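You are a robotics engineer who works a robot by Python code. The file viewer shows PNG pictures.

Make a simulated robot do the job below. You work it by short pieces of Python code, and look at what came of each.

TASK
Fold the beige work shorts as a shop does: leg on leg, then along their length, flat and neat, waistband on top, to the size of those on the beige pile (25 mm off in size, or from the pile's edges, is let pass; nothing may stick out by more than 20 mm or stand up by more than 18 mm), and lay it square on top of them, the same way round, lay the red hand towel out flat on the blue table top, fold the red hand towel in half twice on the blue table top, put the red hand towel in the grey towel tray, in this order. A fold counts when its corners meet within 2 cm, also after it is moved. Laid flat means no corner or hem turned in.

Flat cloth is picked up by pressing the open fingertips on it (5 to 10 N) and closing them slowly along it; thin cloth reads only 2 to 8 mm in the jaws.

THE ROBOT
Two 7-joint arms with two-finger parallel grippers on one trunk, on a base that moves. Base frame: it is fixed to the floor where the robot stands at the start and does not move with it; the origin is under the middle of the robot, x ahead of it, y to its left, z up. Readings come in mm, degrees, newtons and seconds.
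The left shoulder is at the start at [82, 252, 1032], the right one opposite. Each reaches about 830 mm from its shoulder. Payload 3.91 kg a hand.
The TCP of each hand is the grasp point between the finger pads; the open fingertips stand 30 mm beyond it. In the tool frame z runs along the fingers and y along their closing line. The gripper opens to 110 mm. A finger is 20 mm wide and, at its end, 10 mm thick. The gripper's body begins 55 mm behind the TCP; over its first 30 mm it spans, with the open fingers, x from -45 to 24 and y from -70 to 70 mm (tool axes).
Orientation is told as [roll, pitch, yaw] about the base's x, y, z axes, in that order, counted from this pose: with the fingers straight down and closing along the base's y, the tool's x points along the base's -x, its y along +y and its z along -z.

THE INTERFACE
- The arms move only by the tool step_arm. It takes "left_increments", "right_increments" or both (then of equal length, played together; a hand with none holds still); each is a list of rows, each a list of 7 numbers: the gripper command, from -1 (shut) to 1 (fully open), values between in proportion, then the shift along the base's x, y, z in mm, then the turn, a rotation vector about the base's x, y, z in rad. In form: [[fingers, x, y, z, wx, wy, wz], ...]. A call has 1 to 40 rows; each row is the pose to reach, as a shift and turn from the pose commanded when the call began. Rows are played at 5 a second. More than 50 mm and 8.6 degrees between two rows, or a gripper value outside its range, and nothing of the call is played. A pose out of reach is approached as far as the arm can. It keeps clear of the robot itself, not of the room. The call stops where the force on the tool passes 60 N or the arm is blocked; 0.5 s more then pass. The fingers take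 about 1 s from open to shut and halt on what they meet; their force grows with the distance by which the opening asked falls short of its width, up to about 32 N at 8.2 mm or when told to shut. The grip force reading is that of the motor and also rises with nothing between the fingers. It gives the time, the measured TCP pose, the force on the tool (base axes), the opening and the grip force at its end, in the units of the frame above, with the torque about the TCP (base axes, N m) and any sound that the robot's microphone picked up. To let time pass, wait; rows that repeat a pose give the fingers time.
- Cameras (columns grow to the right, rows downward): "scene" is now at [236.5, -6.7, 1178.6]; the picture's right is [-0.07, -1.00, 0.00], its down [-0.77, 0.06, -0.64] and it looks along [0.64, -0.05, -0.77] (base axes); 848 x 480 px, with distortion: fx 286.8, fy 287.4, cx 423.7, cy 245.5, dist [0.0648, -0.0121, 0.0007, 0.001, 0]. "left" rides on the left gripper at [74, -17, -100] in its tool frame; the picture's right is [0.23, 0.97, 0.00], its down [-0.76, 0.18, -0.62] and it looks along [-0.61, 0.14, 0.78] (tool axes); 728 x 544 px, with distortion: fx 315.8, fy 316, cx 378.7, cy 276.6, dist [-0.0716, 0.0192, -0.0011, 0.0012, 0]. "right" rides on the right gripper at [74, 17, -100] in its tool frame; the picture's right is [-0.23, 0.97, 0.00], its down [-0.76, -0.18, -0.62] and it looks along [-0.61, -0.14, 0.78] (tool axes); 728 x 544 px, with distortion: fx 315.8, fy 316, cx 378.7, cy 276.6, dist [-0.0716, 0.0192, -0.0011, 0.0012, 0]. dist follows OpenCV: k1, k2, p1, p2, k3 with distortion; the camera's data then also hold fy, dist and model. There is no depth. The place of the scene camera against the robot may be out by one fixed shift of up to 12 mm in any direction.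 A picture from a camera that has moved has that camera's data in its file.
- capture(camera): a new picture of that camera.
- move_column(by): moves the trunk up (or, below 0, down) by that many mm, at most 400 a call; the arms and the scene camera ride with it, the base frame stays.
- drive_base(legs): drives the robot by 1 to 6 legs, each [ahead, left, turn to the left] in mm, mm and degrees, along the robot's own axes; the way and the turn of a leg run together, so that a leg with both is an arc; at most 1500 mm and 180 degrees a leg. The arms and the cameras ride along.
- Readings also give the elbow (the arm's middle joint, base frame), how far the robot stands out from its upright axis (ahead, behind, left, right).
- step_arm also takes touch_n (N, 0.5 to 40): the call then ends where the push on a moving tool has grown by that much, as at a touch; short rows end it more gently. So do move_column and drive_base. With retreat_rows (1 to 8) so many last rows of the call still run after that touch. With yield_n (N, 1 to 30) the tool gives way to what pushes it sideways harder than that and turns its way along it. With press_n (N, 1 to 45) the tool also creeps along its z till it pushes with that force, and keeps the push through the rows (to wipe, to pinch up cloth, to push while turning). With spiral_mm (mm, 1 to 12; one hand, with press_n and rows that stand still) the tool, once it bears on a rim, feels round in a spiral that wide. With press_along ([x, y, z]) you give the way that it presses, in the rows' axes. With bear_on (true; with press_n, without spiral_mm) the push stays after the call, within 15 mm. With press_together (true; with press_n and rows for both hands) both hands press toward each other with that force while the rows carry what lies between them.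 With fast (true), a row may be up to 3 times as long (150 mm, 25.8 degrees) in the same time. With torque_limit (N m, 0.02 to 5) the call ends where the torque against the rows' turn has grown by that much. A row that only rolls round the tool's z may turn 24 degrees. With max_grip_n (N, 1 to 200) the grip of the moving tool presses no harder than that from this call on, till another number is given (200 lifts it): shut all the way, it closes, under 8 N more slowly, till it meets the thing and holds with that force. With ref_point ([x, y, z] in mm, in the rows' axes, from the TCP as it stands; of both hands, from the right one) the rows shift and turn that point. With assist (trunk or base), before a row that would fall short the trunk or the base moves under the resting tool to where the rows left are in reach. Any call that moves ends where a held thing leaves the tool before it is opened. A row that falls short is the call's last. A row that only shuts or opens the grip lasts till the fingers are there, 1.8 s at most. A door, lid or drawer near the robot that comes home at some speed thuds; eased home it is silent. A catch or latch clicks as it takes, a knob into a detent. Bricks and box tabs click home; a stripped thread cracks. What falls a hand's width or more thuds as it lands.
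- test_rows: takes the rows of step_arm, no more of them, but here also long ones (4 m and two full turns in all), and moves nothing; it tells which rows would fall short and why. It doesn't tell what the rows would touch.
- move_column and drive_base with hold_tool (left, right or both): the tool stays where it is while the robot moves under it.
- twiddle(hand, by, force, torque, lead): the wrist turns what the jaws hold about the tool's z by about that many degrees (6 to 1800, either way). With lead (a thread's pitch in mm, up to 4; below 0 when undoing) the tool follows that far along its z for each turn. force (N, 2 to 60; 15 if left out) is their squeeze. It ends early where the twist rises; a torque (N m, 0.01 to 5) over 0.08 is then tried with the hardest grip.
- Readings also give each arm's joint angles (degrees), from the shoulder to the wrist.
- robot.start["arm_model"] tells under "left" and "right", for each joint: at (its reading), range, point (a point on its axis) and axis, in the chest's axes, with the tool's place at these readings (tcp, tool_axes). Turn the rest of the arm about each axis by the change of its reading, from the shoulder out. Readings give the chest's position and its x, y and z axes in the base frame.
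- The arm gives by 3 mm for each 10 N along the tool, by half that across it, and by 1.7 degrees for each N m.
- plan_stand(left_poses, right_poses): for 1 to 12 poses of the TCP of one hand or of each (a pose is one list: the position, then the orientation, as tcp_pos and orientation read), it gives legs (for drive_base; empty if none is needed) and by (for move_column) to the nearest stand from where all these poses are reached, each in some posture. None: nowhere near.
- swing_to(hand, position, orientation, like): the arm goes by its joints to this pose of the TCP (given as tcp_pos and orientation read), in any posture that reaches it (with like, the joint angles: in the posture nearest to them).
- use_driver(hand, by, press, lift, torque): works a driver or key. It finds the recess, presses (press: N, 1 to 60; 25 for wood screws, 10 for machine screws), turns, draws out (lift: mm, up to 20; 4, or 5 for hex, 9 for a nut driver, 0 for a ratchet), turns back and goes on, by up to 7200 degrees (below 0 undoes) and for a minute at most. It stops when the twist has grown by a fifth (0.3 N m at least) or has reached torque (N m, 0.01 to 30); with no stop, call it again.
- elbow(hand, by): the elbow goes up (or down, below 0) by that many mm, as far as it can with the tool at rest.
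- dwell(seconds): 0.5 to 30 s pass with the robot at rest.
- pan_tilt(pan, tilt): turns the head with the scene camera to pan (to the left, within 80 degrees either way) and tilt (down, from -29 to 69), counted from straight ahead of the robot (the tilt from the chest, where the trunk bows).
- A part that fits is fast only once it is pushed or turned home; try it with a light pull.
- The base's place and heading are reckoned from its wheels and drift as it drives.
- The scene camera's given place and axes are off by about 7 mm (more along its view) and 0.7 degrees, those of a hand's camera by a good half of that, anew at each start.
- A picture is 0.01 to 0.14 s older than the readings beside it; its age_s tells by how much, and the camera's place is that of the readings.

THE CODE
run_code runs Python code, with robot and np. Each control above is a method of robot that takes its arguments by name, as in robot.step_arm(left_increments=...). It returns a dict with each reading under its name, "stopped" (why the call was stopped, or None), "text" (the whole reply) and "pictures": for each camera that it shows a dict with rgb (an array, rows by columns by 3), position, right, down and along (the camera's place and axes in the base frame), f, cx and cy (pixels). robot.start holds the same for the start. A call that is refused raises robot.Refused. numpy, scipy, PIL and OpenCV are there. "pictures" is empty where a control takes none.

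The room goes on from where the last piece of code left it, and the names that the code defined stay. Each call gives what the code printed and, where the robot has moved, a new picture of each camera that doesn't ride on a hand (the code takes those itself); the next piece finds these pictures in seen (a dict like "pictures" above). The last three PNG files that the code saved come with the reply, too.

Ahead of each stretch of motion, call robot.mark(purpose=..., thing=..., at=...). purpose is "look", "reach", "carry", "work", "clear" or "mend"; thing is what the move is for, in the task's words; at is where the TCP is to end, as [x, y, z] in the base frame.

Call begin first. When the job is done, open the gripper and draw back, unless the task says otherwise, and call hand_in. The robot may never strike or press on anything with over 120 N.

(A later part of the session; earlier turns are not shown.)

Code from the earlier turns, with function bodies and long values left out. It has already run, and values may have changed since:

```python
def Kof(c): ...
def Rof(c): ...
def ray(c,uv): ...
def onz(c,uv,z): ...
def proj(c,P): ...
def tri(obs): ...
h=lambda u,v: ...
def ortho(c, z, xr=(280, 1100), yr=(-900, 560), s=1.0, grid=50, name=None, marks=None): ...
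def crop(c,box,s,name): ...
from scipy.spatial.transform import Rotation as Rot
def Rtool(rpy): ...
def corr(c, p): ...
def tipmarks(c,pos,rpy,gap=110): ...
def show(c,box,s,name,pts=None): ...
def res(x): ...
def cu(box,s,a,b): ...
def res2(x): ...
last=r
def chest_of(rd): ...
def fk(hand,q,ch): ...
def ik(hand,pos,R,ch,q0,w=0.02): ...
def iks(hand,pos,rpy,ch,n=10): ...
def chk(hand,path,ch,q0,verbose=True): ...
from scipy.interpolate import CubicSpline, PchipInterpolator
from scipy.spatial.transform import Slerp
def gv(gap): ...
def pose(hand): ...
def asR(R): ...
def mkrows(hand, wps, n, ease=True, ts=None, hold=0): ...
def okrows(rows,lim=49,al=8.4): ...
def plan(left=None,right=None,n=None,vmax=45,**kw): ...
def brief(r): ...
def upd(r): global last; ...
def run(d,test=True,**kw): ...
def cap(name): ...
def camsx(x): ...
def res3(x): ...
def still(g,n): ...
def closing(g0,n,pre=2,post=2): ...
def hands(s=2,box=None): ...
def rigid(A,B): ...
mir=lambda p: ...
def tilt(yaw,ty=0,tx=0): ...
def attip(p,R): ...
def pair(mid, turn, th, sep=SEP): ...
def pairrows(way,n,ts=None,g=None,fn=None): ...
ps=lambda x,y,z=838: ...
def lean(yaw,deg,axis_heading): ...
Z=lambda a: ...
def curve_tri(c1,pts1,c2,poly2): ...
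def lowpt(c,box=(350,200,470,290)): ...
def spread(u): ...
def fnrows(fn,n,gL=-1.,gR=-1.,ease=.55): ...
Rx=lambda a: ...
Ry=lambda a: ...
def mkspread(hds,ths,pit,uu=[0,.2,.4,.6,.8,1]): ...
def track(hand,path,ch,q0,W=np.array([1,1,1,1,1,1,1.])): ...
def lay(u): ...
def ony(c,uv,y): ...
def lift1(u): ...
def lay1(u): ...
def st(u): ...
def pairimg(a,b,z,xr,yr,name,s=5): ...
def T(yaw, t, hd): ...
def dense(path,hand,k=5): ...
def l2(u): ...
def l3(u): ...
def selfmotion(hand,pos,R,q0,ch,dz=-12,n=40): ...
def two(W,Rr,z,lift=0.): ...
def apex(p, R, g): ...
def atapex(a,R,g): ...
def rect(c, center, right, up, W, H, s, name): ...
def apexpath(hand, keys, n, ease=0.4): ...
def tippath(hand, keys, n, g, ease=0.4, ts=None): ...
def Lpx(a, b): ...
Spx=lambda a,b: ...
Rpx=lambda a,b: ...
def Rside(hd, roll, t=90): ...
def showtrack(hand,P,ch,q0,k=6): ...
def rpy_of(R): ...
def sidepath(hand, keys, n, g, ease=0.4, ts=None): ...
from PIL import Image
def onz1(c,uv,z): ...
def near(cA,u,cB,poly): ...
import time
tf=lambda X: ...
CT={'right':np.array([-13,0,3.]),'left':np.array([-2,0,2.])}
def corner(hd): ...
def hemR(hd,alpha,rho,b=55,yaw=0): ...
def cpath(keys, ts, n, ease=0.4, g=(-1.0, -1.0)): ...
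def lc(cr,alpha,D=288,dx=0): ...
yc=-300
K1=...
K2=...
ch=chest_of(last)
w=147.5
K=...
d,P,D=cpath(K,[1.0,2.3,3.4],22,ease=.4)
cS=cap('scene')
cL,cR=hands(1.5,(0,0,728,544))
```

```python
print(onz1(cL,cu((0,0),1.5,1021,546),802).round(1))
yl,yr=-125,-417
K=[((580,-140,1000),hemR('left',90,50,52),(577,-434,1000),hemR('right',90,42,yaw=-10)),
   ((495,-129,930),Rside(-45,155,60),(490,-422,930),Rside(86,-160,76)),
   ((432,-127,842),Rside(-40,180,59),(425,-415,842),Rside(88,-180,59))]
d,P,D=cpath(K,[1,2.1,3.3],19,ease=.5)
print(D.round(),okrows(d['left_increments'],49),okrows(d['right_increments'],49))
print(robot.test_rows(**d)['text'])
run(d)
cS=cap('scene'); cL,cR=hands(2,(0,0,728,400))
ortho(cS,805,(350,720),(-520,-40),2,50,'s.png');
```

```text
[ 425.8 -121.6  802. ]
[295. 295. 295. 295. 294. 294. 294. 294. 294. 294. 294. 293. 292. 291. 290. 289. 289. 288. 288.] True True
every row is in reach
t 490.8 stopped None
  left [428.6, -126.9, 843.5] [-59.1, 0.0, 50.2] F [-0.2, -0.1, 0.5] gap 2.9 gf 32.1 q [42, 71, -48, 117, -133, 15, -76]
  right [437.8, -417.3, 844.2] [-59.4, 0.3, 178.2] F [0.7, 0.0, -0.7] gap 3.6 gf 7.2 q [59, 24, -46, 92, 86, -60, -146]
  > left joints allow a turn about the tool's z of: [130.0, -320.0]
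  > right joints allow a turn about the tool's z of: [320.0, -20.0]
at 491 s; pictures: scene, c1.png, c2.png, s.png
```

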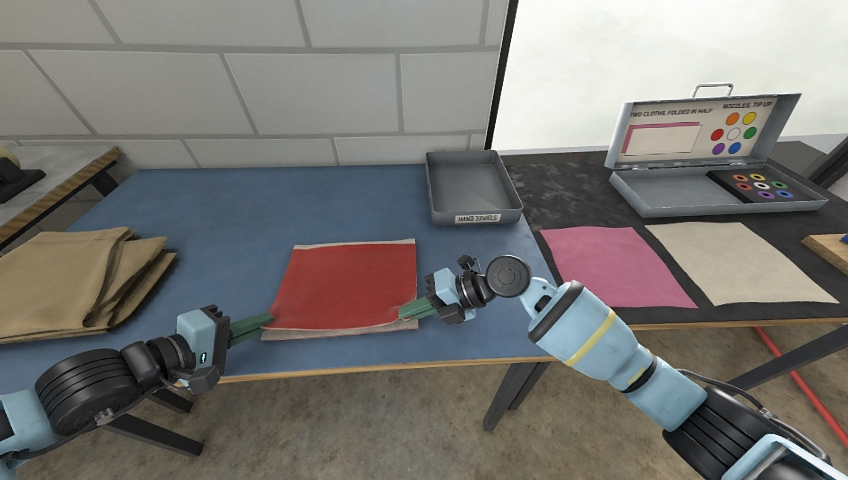

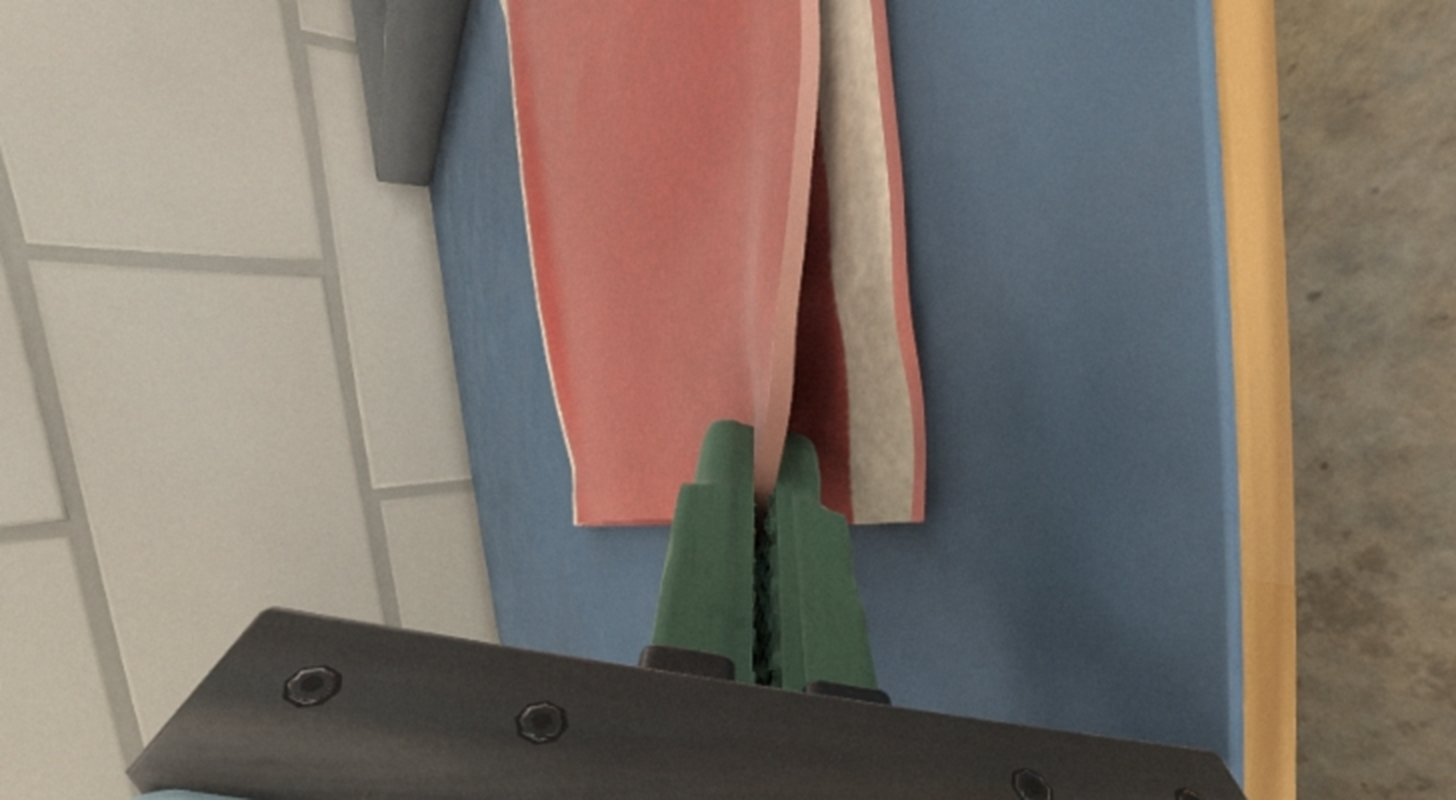

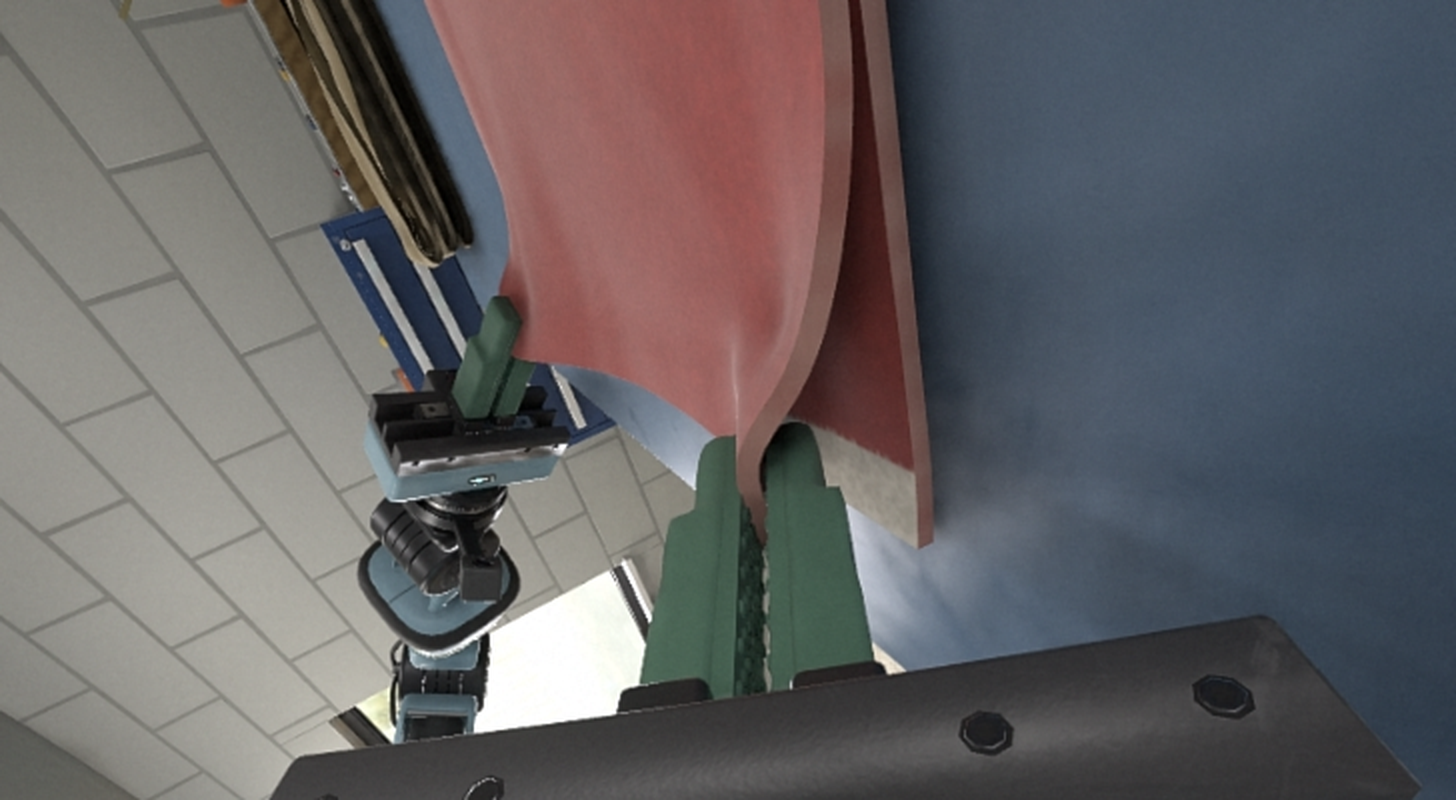

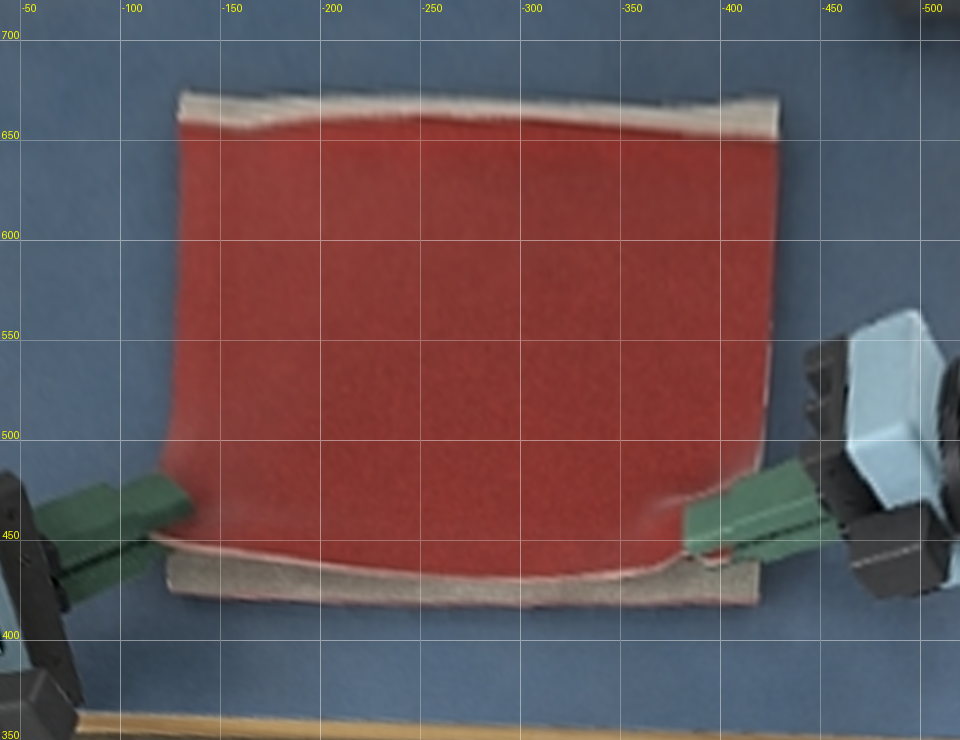

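```python
for z in (801,805): print(z,onz1(cL,h(917,520),z).round(1),onz1(cR,h(918,547),z).round(1))
a=onz1(cS,(261.5,339.5),805); show(cS,(240,290,300,350),14,'s.png'); show(cS,(385,290,445,350),14,'s2.png')
print(corner('left').round(1),corner('right').round(1))
print('hem L cam red',[onz1(cL,h(*q),809).round() for q in [(803,0),(800,150)]],'white',[onz1(cL,h(*q),805).round() for q in [(872,0),(885,150),(912,400)]])
print('side R cam red',[onz1(cR,h(*q),809).round() for q in [(822,0)]],'white',[onz1(cR,h(*q),805).round() for q in [(862,0),(895,250)]])
print(((proj(cS,corner('left'))[0]+.5-(240,290))*14).round(),((proj(cS,corner('right'))[0]+.5-(385,290))*14).round())
```

```text
801 [ 427.3 -124.6  801. ] [ 408.8 -408.3  801. ]
805 [ 423.4 -125.   805. ] [ 413.9 -413.5  805. ]
[ 431.2 -126.5  842.5] [ 424.9 -414.3  842.6]
hem L cam red [array([ 433., -244.,  809.]), array([ 441., -215.,  809.])] white [array([ 416., -233.,  805.]), array([ 419., -203.,  805.]), array([ 420., -151.,  805.])]
side R cam red [array([ 519., -412.,  809.])] white [array([ 517., -416.,  805.]), array([ 482., -417.,  805.])]
[206. 514.] [423. 356.]
at 491 s; pictures: s.png, s2.png
```

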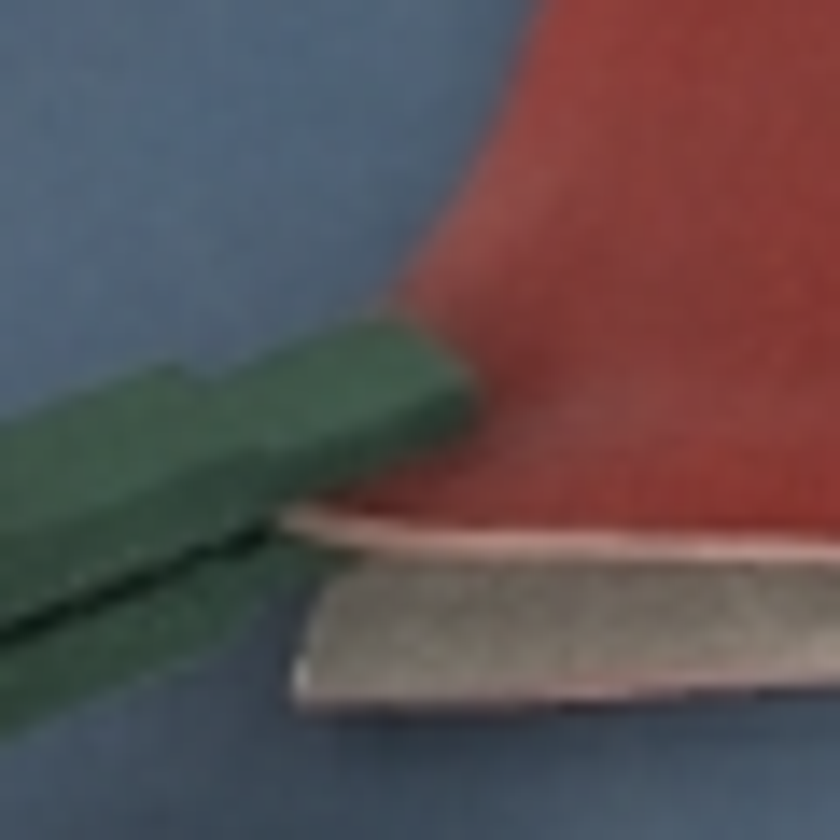

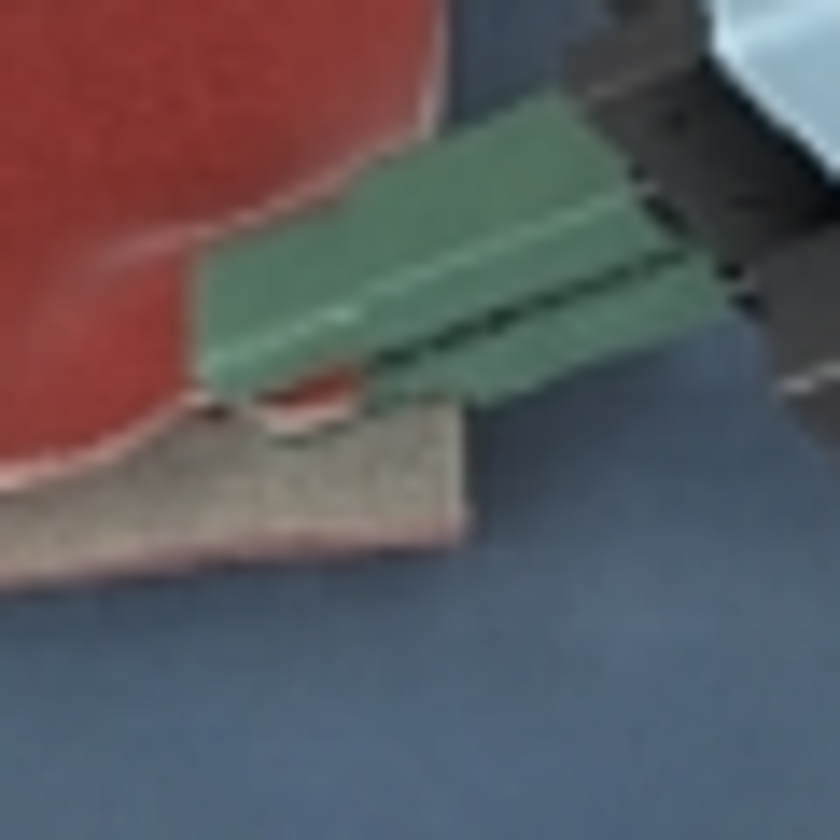

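```python
pl,Rl=pose('left'); pr,Rr=pose('right')
run(plan(left=[(pl+[-8,1.5,-2],None,-1)],right=[(pr+[-9,-2.5,-2],None,-1)],n=3))
cS=cap('scene'); cL,cR=hands(2,(0,0,728,400))
ortho(cS,807,(350,720),(-520,-40),2,50,'s.png');
```

```text
t 491.9 stopped None
  left [420.9, -125.8, 841.4] [-59.1, 0.0, 50.2] F [-0.4, -0.2, 0.2] gap 2.9 gf 32.1 q [40, 72, -47, 118, -135, 15, -75]
  right [428.5, -420.2, 841.6] [-59.4, 0.2, 178.1] F [1.0, 0.3, -0.9] gap 3.6 gf 6.8 q [58, 25, -46, 94, 86, -59, -145]
  > left joints allow a turn about the tool's z of: [130.0, -320.0]
  > right joints allow a turn about the tool's z of: [320.0, -20.0]
at 492 s; pictures: scene, c1.png, c2.png, s.png
```

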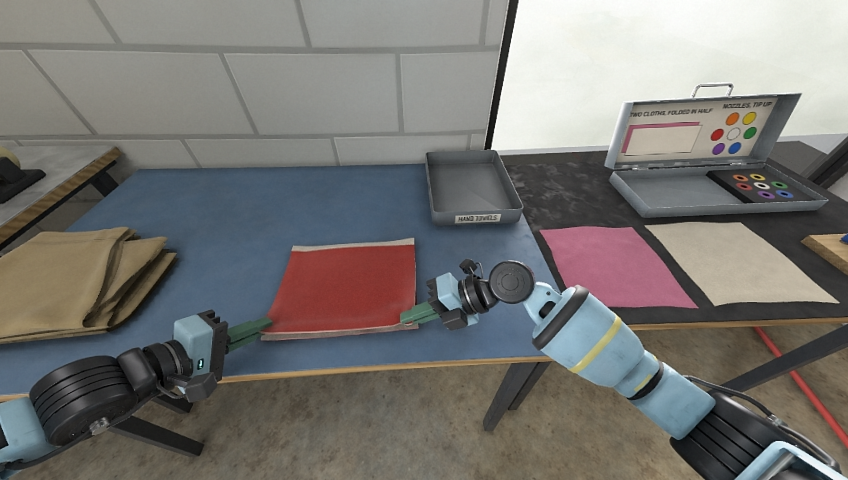

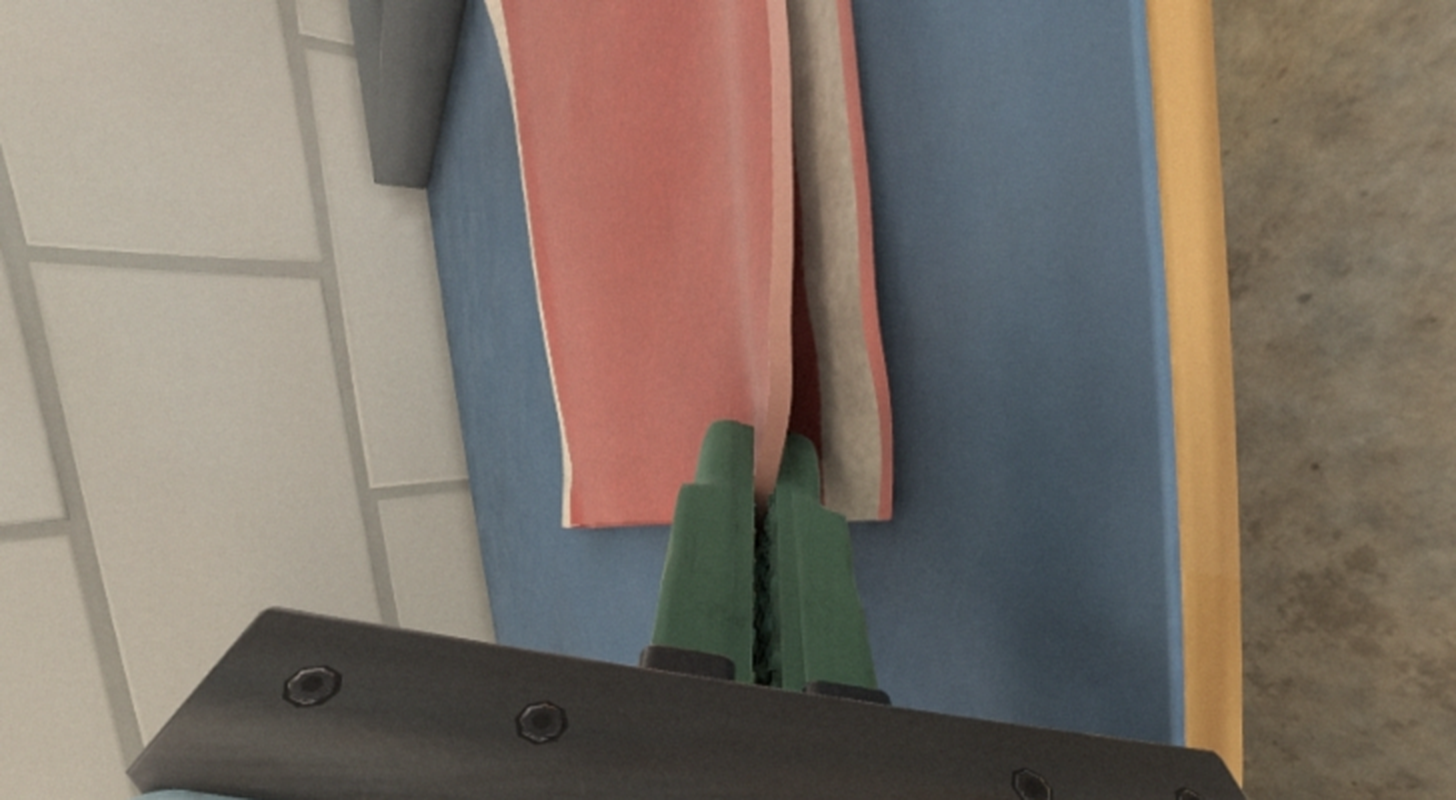

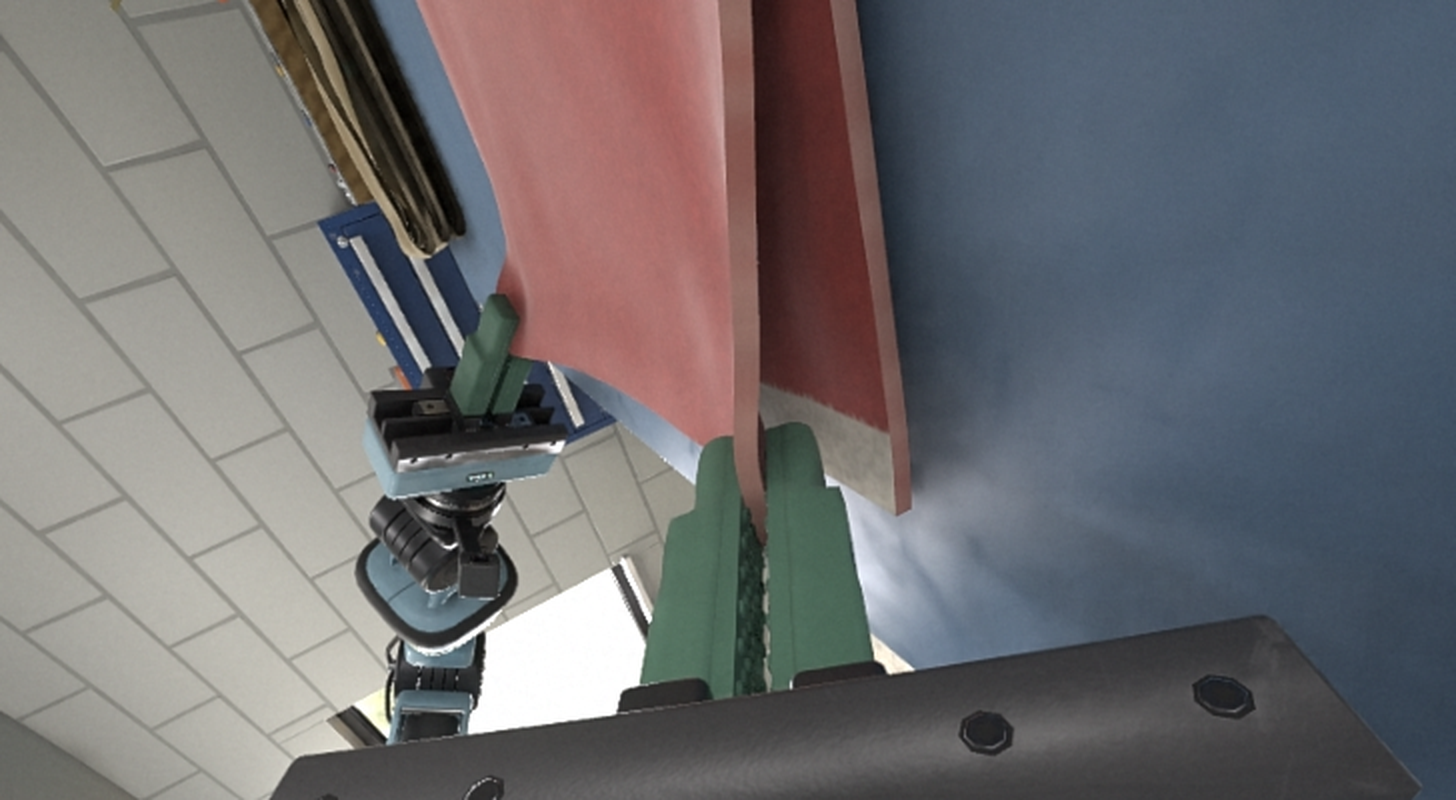

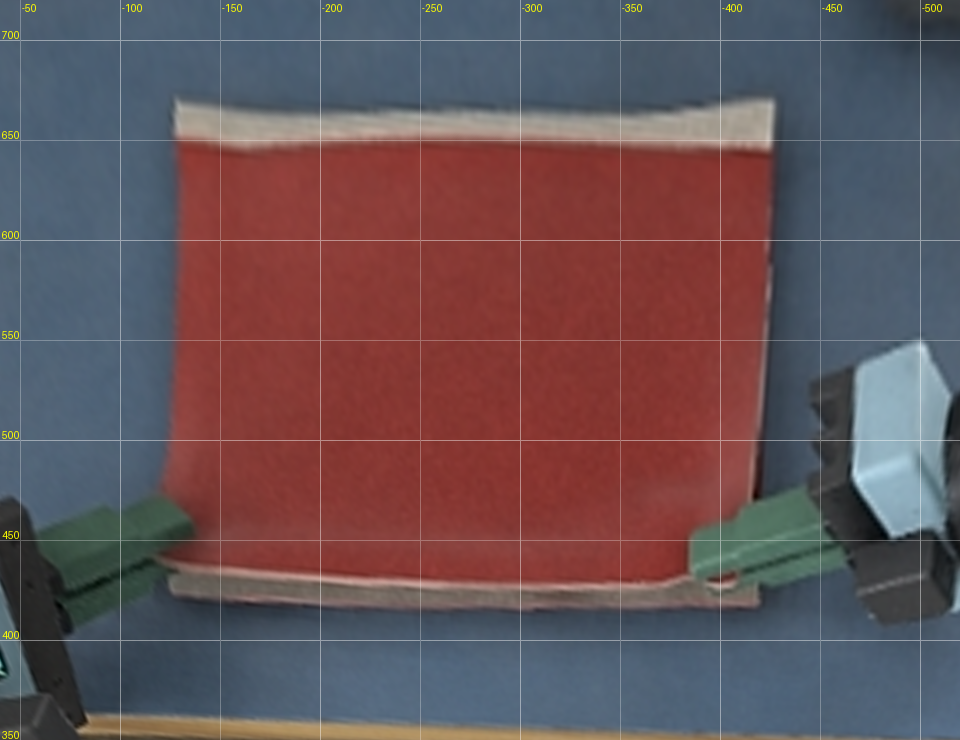

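```python
pl,Rl=pose('left'); pr,Rr=pose('right')
bl=-Rl[:,2]*[1,1,0]; bl/=np.linalg.norm(bl); br=-Rr[:,2]*[1,1,0]; br/=np.linalg.norm(br)
rl=[[gv(14),0,0,1,0,0,0]]*2; rr=[[gv(14),0,0,3,0,0,0]]*2
for s,dz in[(6,0),(16,0),(30,1),(44,6),(55,18),(60,32)]:
    rl.append([gv(14)]+list(map(float,bl*s+[0,0,1+dz]))+[0,0,0]); rr.append([gv(14)]+list(map(float,br*s+[0,0,3+dz]))+[0,0,0])
robot.mark(purpose='clear',thing='red hand towel',at=list(map(float,pr+br*60+[0,0,35])))
run({'left_increments':rl,'right_increments':rr})
cS=cap('scene'); cL,cR=hands(2,(0,0,728,400))
ortho(cS,807,(350,720),(-520,-40),2,50,'s.png');
```

```text
t 494.1 stopped None
  left [374.9, -87.4, 875.4] [-59.1, 0.1, 50.0] F [-0.3, 0.0, 0.3] gap 13.9 gf 0.1 q [5, 85, -16, 126, -138, 6, -67]
  right [426.6, -480.4, 876.8] [-59.1, 0.3, 178.2] F [0.9, 0.1, -0.9] gap 13.7 gf 0.1 q [58, 34, -42, 100, 92, -63, -145]
  > left joints allow a turn about the tool's z of: [130.0, -320.0]
  > right joints allow a turn about the tool's z of: [320.0, -20.0]
at 494 s; pictures: scene, c1.png, c2.png, s.png
```

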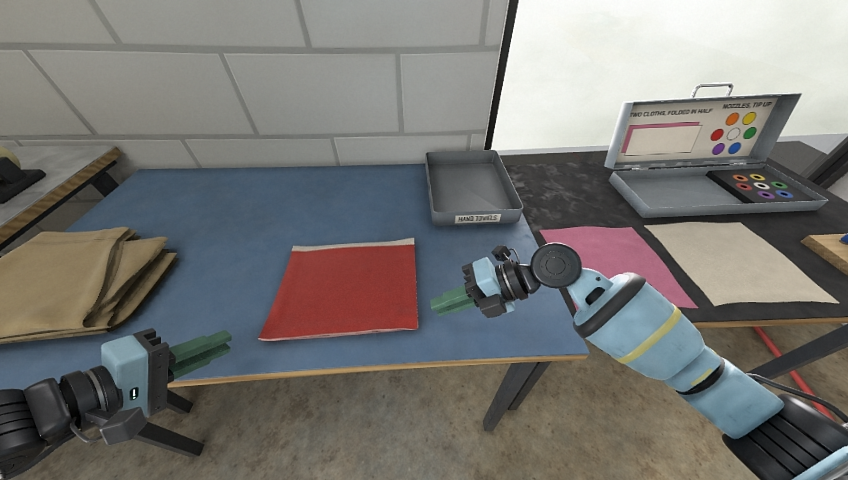

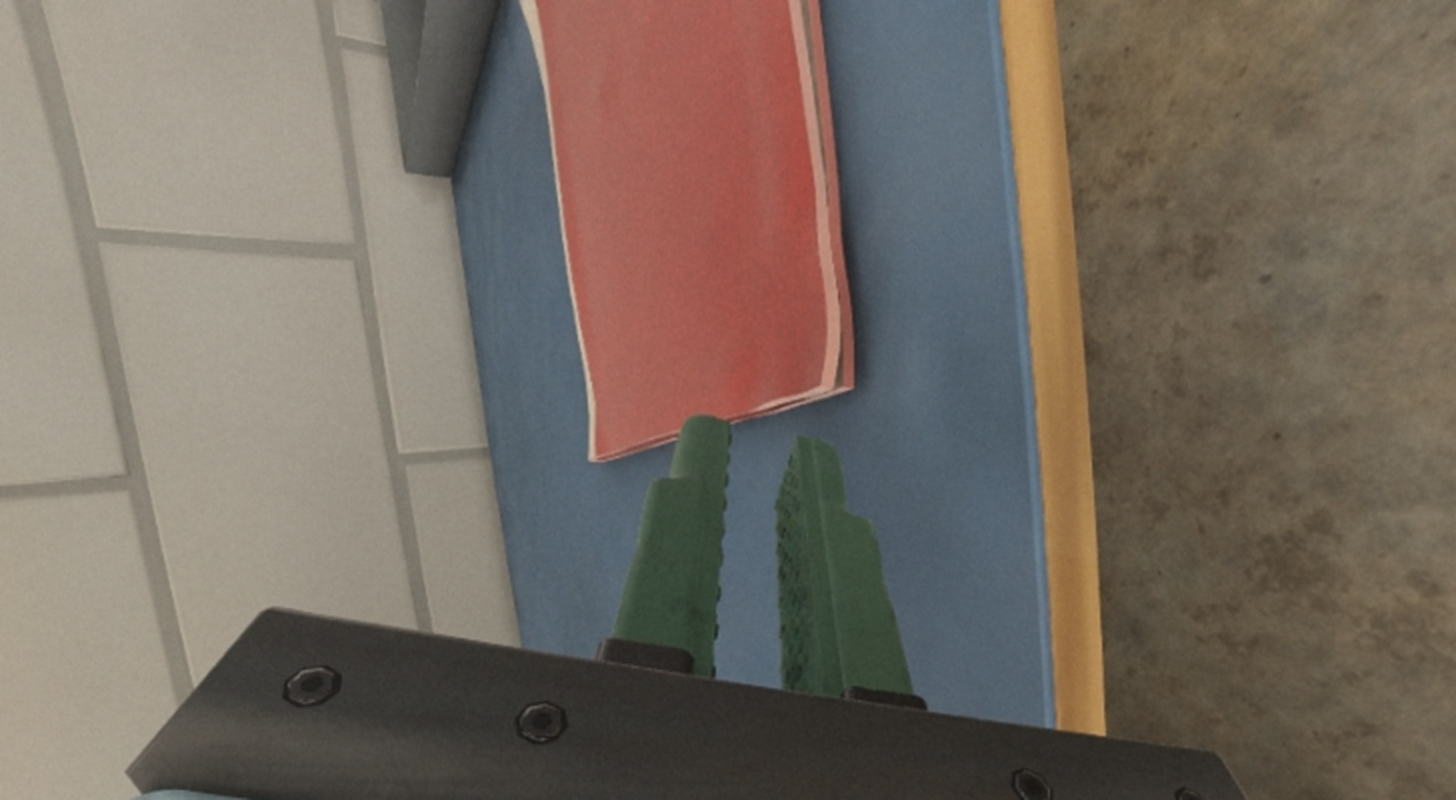

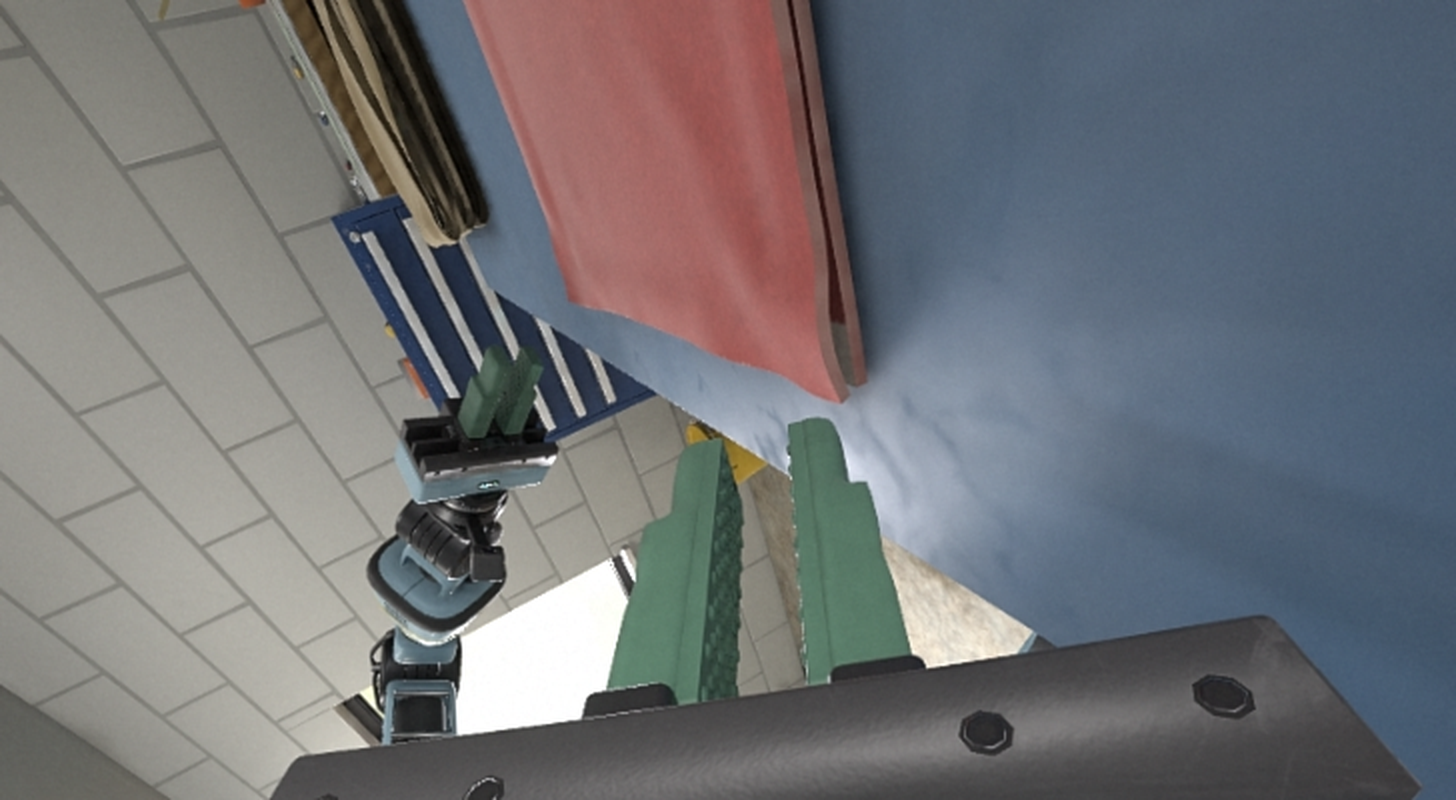

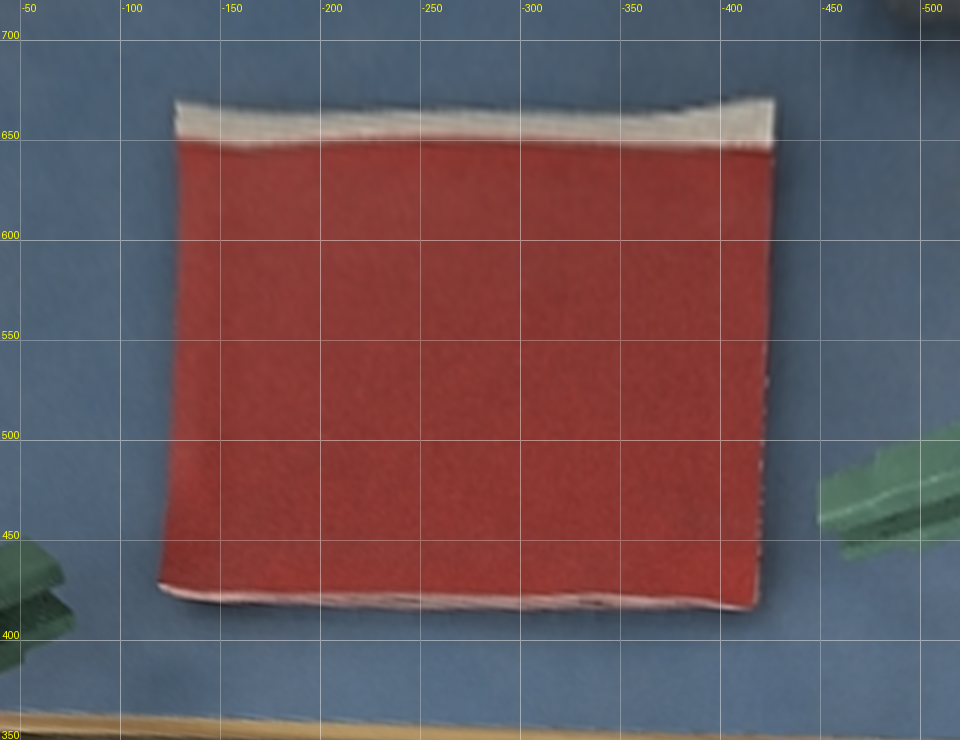

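```python
def Rv(camhd,lean_=0,leanhd=0):
    # fingers down, camera side toward heading camhd; fingers lean by lean_ toward leanhd
    a=np.radians(camhd); x=np.array([np.cos(a),np.sin(a),0]); z=np.array([0,0,-1.]); R=np.c_[x,np.cross(z,x),z]
    b=np.radians(leanhd); ax=np.cross([0,0,-1.],[np.cos(b),np.sin(b),0])
    return Rot.from_rotvec(ax*np.radians(lean_)).as_matrix()@R
def rz(a): return Rot.from_euler('z',a,degrees=True).as_matrix()
c0=np.array([541,-273,0.]); c1=np.array([467,-390,0.])
aL=np.array([-78,80,838.]); aR=np.array([70,-72,842.])
def spin(u,camL=-125,camR=10):
    th=-90*min(1,u/0.9); th=-90*u
    c=c0+np.array([(c1-c0)[0]*u**2.2,(c1-c0)[1]*u,0])
    return (c+rz(th-1.7)@aL,Rv(camL+th)),(c+rz(th-1.7)@aR,Rv(camR+th))
ch=chest_of(last)
for k,hd_ in enumerate(('left','right')):
    P=[pose(hd_),(spin(0)[k][0]+[0,0,35],spin(0)[k][1])]+[spin(u)[k] for u in (0,.25,.5,.75,1)]
    P=[(np.round(p),R) for p,R in P]
    showtrack(hd_,P,ch,last[hd_+'_joint angles'],k=8)
d=plan(left=[(spin(0)[0][0]+[0,0,35],spin(0)[0][1],gv(30))]+[(*spin(u)[0],None) for u in(0,.33,.66,1)],right=[(spin(0)[1][0]+[0,0,35],spin(0)[1][1],gv(30))]+[(*spin(u)[1],None) for u in(0,.33,.66,1)],n=40)
print(robot.test_rows(**d)['text'])
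```

```text
[375. -87. 875.] [-0.6 -0.8  0. ] [  -4.   74.   -1.  126. -110.   16. -101.] 0 [   0.  173. 1065.]
[ 465. -191.  873.] [-0.6 -0.8  0. ] [  72.   32.  -46.   98. -124.  109.  -78.] 0 [244.   7. 976.]
[ 465. -191.  838.] [-0.6 -0.8  0. ] [  71.   33.  -49.   95. -126.  104.  -79.] 0 [237.   9. 970.]
[ 499. -197.  838.] [-0.8 -0.5  0. ] [  77.   31.  -55.   86. -123.  100. -104.] 0 [261.  -4. 991.]
[ 530. -220.  838.] [-1.  -0.2  0. ] [  83.   26.  -60.   76. -121.   96. -128.] 0 [ 286.  -32. 1010.]
[ 549. -259.  838.] [-1.   0.2  0. ] [  88.   19.  -66.   68. -119.   93. -149.] 0 [ 306.  -68. 1025.]
[ 549. -314.  838.] [-0.8  0.6  0. ] [  91.   13.  -71.   62. -117.   91. -168.] 0 [ 319. -109. 1036.]
[ 427. -480.  877.] [ 1. -0.  0.] [  58.   34.  -43.   99.   93.  -63. -145.] 0 [ 175. -824.  932.]
[ 609. -347.  877.] [1.  0.2 0. ] [ 104.  -23.  -71.   11.   65.  -78. -158.] 24 [ 296. -503. 1112.]
[ 609. -347.  842.] [1.  0.2 0. ] [ 100.  -22.  -70.   11.   62.  -75. -158.] 27 [ 294. -505. 1095.]
[ 572. -397.  842.] [ 1.  -0.2  0. ] [ 101.  -23.  -69.    3.   63.  -80. -142.] 2 [ 293. -501. 1102.]
[ 521. -432.  842.] [ 0.8 -0.6  0. ] [ 101.  -22.  -79.    2.   74.  -87. -121.] 33 [ 293. -503. 1095.]
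[ 459. -452.  842.] [ 0.5 -0.8  0. ] [ 99. -23. -80.   2.  74. -95. -98.] 66 [ 289. -500. 1087.]
[ 393. -458.  842.] [ 0.2 -1.   0. ] [  97.  -23.  -90.    4.   85. -101.  -74.] 99 [ 284. -499. 1071.]
right hand would fall short: row 13, 14, 15, 16, 17, 18, 19, 20, 21 (row 13: the arm is stretched; short by 8.0 mm and 3.0 degrees; another posture of the arm reaches the last pose; with assist the robot looks for a place from which the rows are in reach)
at 494 s; pictures: scene
```

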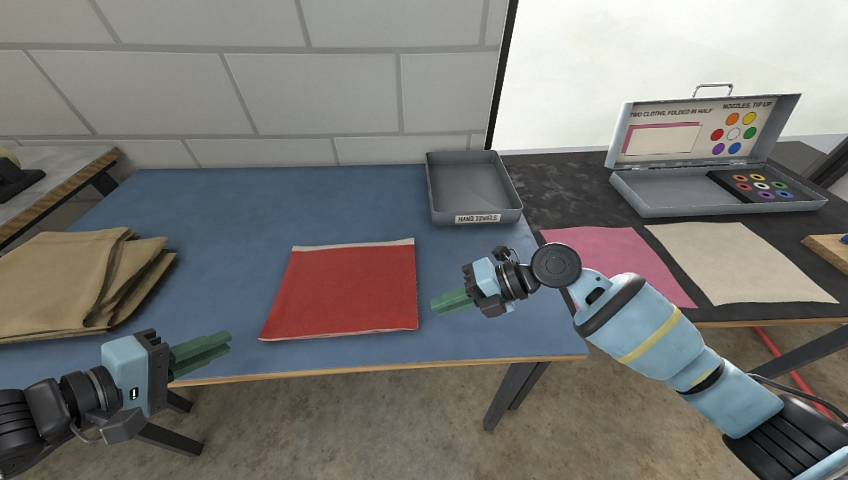

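```python
aL=np.array([68,72,838.]); aR=np.array([-78,-80,842.])
def spin(u,camL=-180,camR=-85):
    th=90*u
    c=c0+np.array([(c1-c0)[0]*u**2.2,(c1-c0)[1]*u,0])
    return (c+rz(th-1.7)@aL,Rv(camL+th)),(c+rz(th-1.7)@aR,Rv(camR+th))
for k,hd_ in enumerate(('left','right')):
    P=[pose(hd_),(spin(0)[k][0]+[0,0,35],spin(0)[k][1])]+[spin(u)[k] for u in (0,.25,.5,.75,1)]
    P=[(np.round(p),R) for p,R in P]
    showtrack(hd_,P,ch,last[hd_+'_joint angles'],k=8)
d=plan(left=[(spin(0)[0][0]+[0,0,35],spin(0)[0][1],gv(30))]+[(*spin(u)[0],None) for u in(0,.33,.66,1)],right=[(spin(0)[1][0]+[0,0,35],spin(0)[1][1],gv(30))]+[(*spin(u)[1],None) for u in(0,.33,.66,1)],n=40)
print(robot.test_rows(**d)['text'])
for u in np.linspace(0,1,6):
    c=c0+np.array([(c1-c0)[0]*u**2.2,(c1-c0)[1]*u,0]); print([ (c+rz(90*u-1.7)@np.array([a,b,0]))[:2].round().tolist() for a,b in[(-122,149),(122,149),(122,-149),(-122,-149)]])
```

```text
[375. -87. 875.] [-0.6 -0.8  0. ] [  -4.   74.   -1.  126. -110.   16. -101.] 0 [   0.  173. 1065.]
[ 611. -203.  873.] [-1. -0.  0.] [  94.   15.  -58.   47. -122.   94. -154.] 0 [ 323.  -90. 1057.]
[ 611. -203.  838.] [-1. -0.  0.] [  92.   14.  -60.   43. -122.   89. -155.] 0 [ 321.  -98. 1047.]
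[ 575. -211.  838.] [-0.9 -0.4  0. ] [  87.   20.  -59.   60. -123.   94. -124.] 0 [ 304.  -63. 1023.]
[ 525. -232.  838.] [-0.7 -0.7  0. ] [  81.   24.  -57.   77. -124.   99.  -92.] 0 [284. -42. 998.]
[ 464. -269.  838.] [-0.4 -0.9  0. ] [  75.   24.  -55.   92. -127.  104.  -59.] 0 [265. -41. 970.]
[ 397. -320.  838.] [ 0. -1.  0.] [  69.   19.  -56.  104. -131.  110.  -26.] 0 [248. -64. 939.]
[ 427. -480.  877.] [ 1. -0.  0.] [  58.   34.  -43.   99.   93.  -63. -145.] 0 [ 175. -824.  932.]
[ 461. -351.  877.] [ 0.1 -1.   0. ] [  82.   -6.  -57.   70.   45. -108.  -37.] 0 [ 286. -595.  995.]
[ 461. -351.  842.] [ 0.1 -1.   0. ] [  80.   -6.  -60.   68.   44. -103.  -37.] 0 [ 280. -597.  985.]
[ 493. -405.  842.] [ 0.5 -0.9  0. ] [  84.    1.  -62.   68.   51. -100.  -64.] 0 [ 294. -638. 1000.]
[ 523. -443.  842.] [ 0.8 -0.6  0. ] [ 87.   5. -65.  63.  56. -96. -91.] 0 [ 303. -659. 1018.]
[ 543. -465.  842.] [ 1.  -0.3  0. ] [  90.    6.  -68.   59.   60.  -93. -117.] 0 [ 309. -667. 1032.]
[ 545. -470.  842.] [1.  0.1 0. ] [  92.    7.  -71.   58.   63.  -91. -139.] 0 [ 312. -672. 1039.]
every row is in reach
[[423.0, -120.0], [667.0, -128.0], [659.0, -426.0], [415.0, -418.0]]
[[380.0, -188.0], [614.0, -119.0], [698.0, -405.0], [464.0, -474.0]]
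[[346.0, -265.0], [548.0, -128.0], [716.0, -374.0], [514.0, -512.0]]
[[324.0, -349.0], [474.0, -156.0], [709.0, -338.0], [560.0, -531.0]]
[[314.0, -431.0], [397.0, -202.0], [677.0, -302.0], [595.0, -532.0]]
[[314.0, -508.0], [322.0, -264.0], [620.0, -272.0], [612.0, -516.0]]
at 494 s; pictures: scene
```

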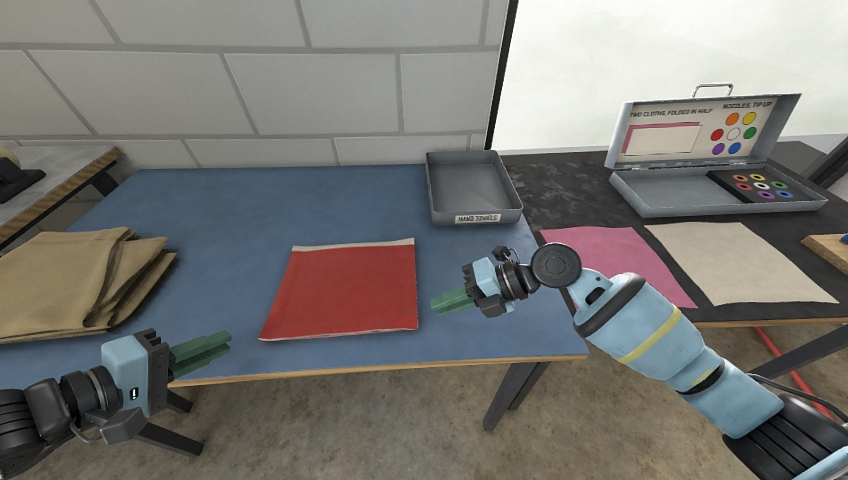

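```python
def spin(u,camL=-170,camR=-85):
    th=90*u
    c=c0+np.array([(c1-c0)[0]*u**2.6,(c1-c0)[1]*u,0])
    return (c+rz(th-1.7)@aL,Rv(camL+th)),(c+rz(th-1.7)@aR,Rv(camR+th))
(sl,RL0),(sr,RR0)=spin(0)
robot.mark(purpose='reach',thing='red hand towel',at=list(map(float,sr)))
d=plan(left=[(sl+[-25,12,42],RL0,gv(30)),(sl+[0,0,5],RL0,None)],right=[(sr+[-5,-15,42],RR0,gv(30)),(sr+[0,0,4],RR0,None)],ts=[1,1.25])
print(len(d['left_increments']))
run(d)
cL,cR=hands(1.5,(0,0,728,400))
```

```text
19
t 498.4 stopped None
  left [610.5, -203.3, 842.0] [-0.1, -0.3, 9.7] F [-0.7, 0.7, 0.3] gap 28.8 gf 0.1 q [95, 16, -69, 44, -114, 87, -144]
  right [460.3, -350.3, 846.0] [0.0, -0.2, 94.9] F [0.4, -0.1, -0.3] gap 30.2 gf 0.0 q [82, -5, -63, 68, 49, -101, -35]
  > left joints allow a turn about the tool's z of: [30.0, -330.0]
  > right joints allow a turn about the tool's z of: [150.0, -140.0]
at 498 s; pictures: scene, c1.png, c2.png
```

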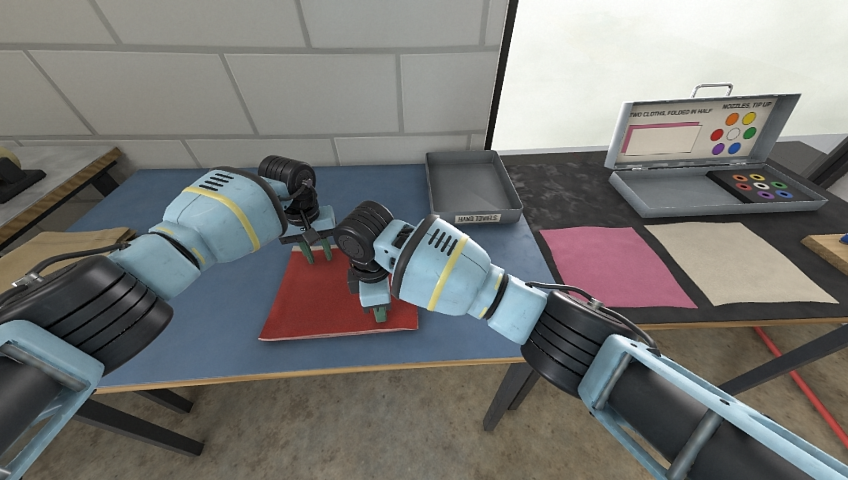

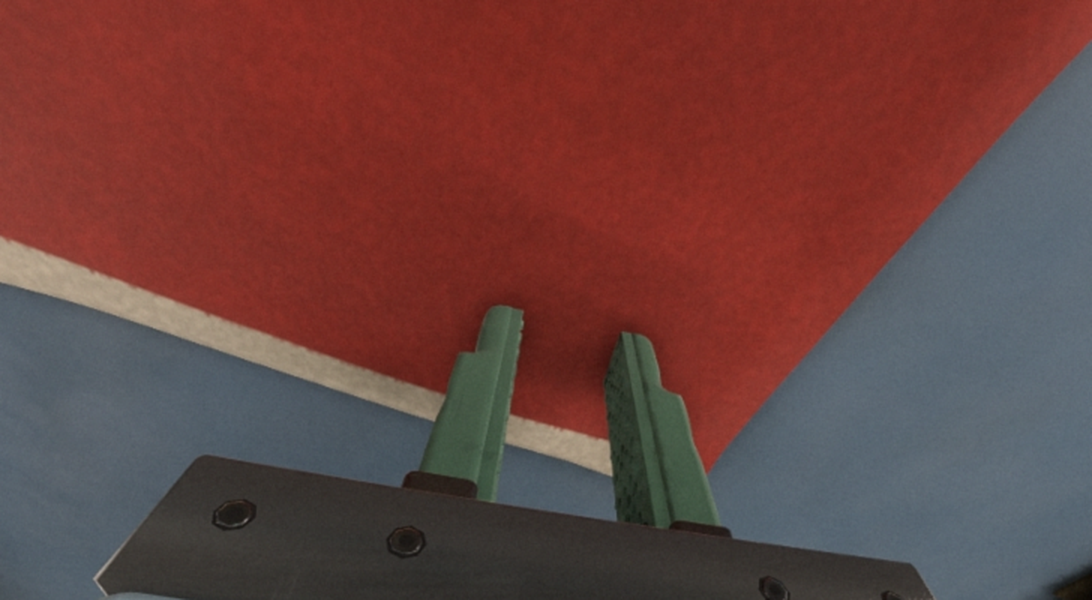

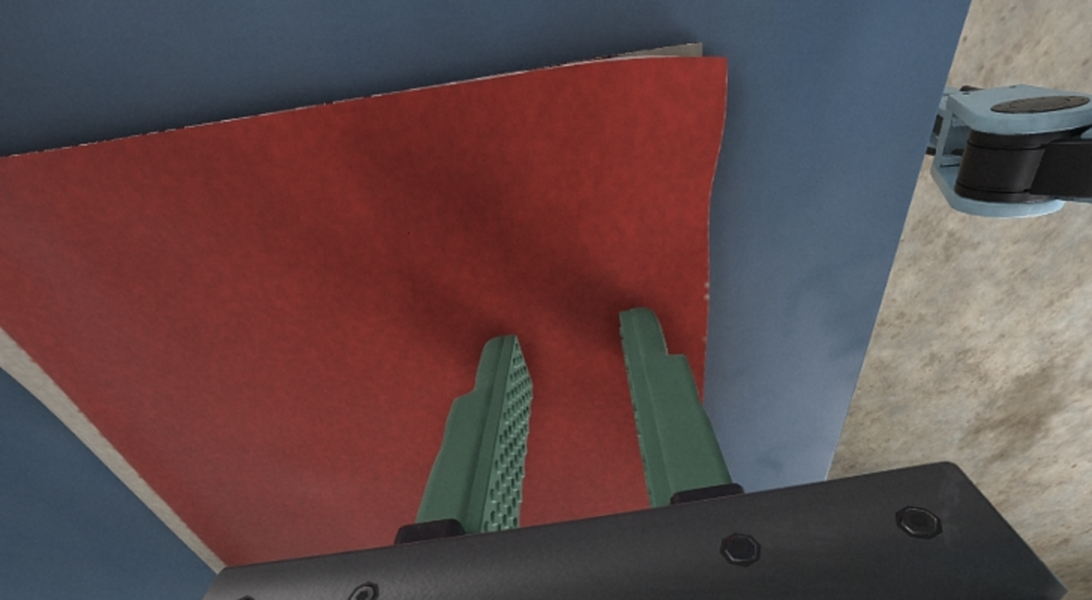

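```python
robot.mark(purpose='work',thing='red hand towel',at=list(map(float,spin(1)[1][0])))
r=run({'left_increments':still(gv(30),4),'right_increments':still(gv(30),4)},press_n=4)
zl=pose('left')[0][2]; zr=pose('right')[0][2]
if min(r['left_contact_force'][2],r['right_contact_force'][2])>2:
    ol=pose('left')[0]-spin(0)[0][0]; orr=pose('right')[0]-spin(0)[1][0]
    d=fnrows(lambda u:((spin(u)[0][0]+ol,spin(u)[0][1]),(spin(u)[1][0]+orr,spin(u)[1][1])),22,gv(30),gv(30),ease=.5)
    run(d,press_n=4)
cS=cap('scene'); cL,cR=hands(1.5,(0,0,728,400))
ortho(cS,807,(270,720),(-620,-150),2,50,'s.png');
```

```text
t 499.4 stopped None
  left [610.5, -202.9, 837.3] [-0.1, -0.3, 9.7] F [-0.2, 1.0, 1.9] gap 28.8 gf 0.1 q [95, 16, -69, 44, -114, 86, -144]
  right [460.7, -350.3, 841.7] [-0.1, -0.2, 94.9] F [0.4, -0.4, 4.7] gap 27.5 gf 1.0 q [82, -5, -63, 68, 48, -100, -35]
  > left joints allow a turn about the tool's z of: [30.0, -330.0]
  > right joints allow a turn about the tool's z of: [150.0, -140.0]
at 499 s; pictures: scene, c1.png, c2.png, s.png
```

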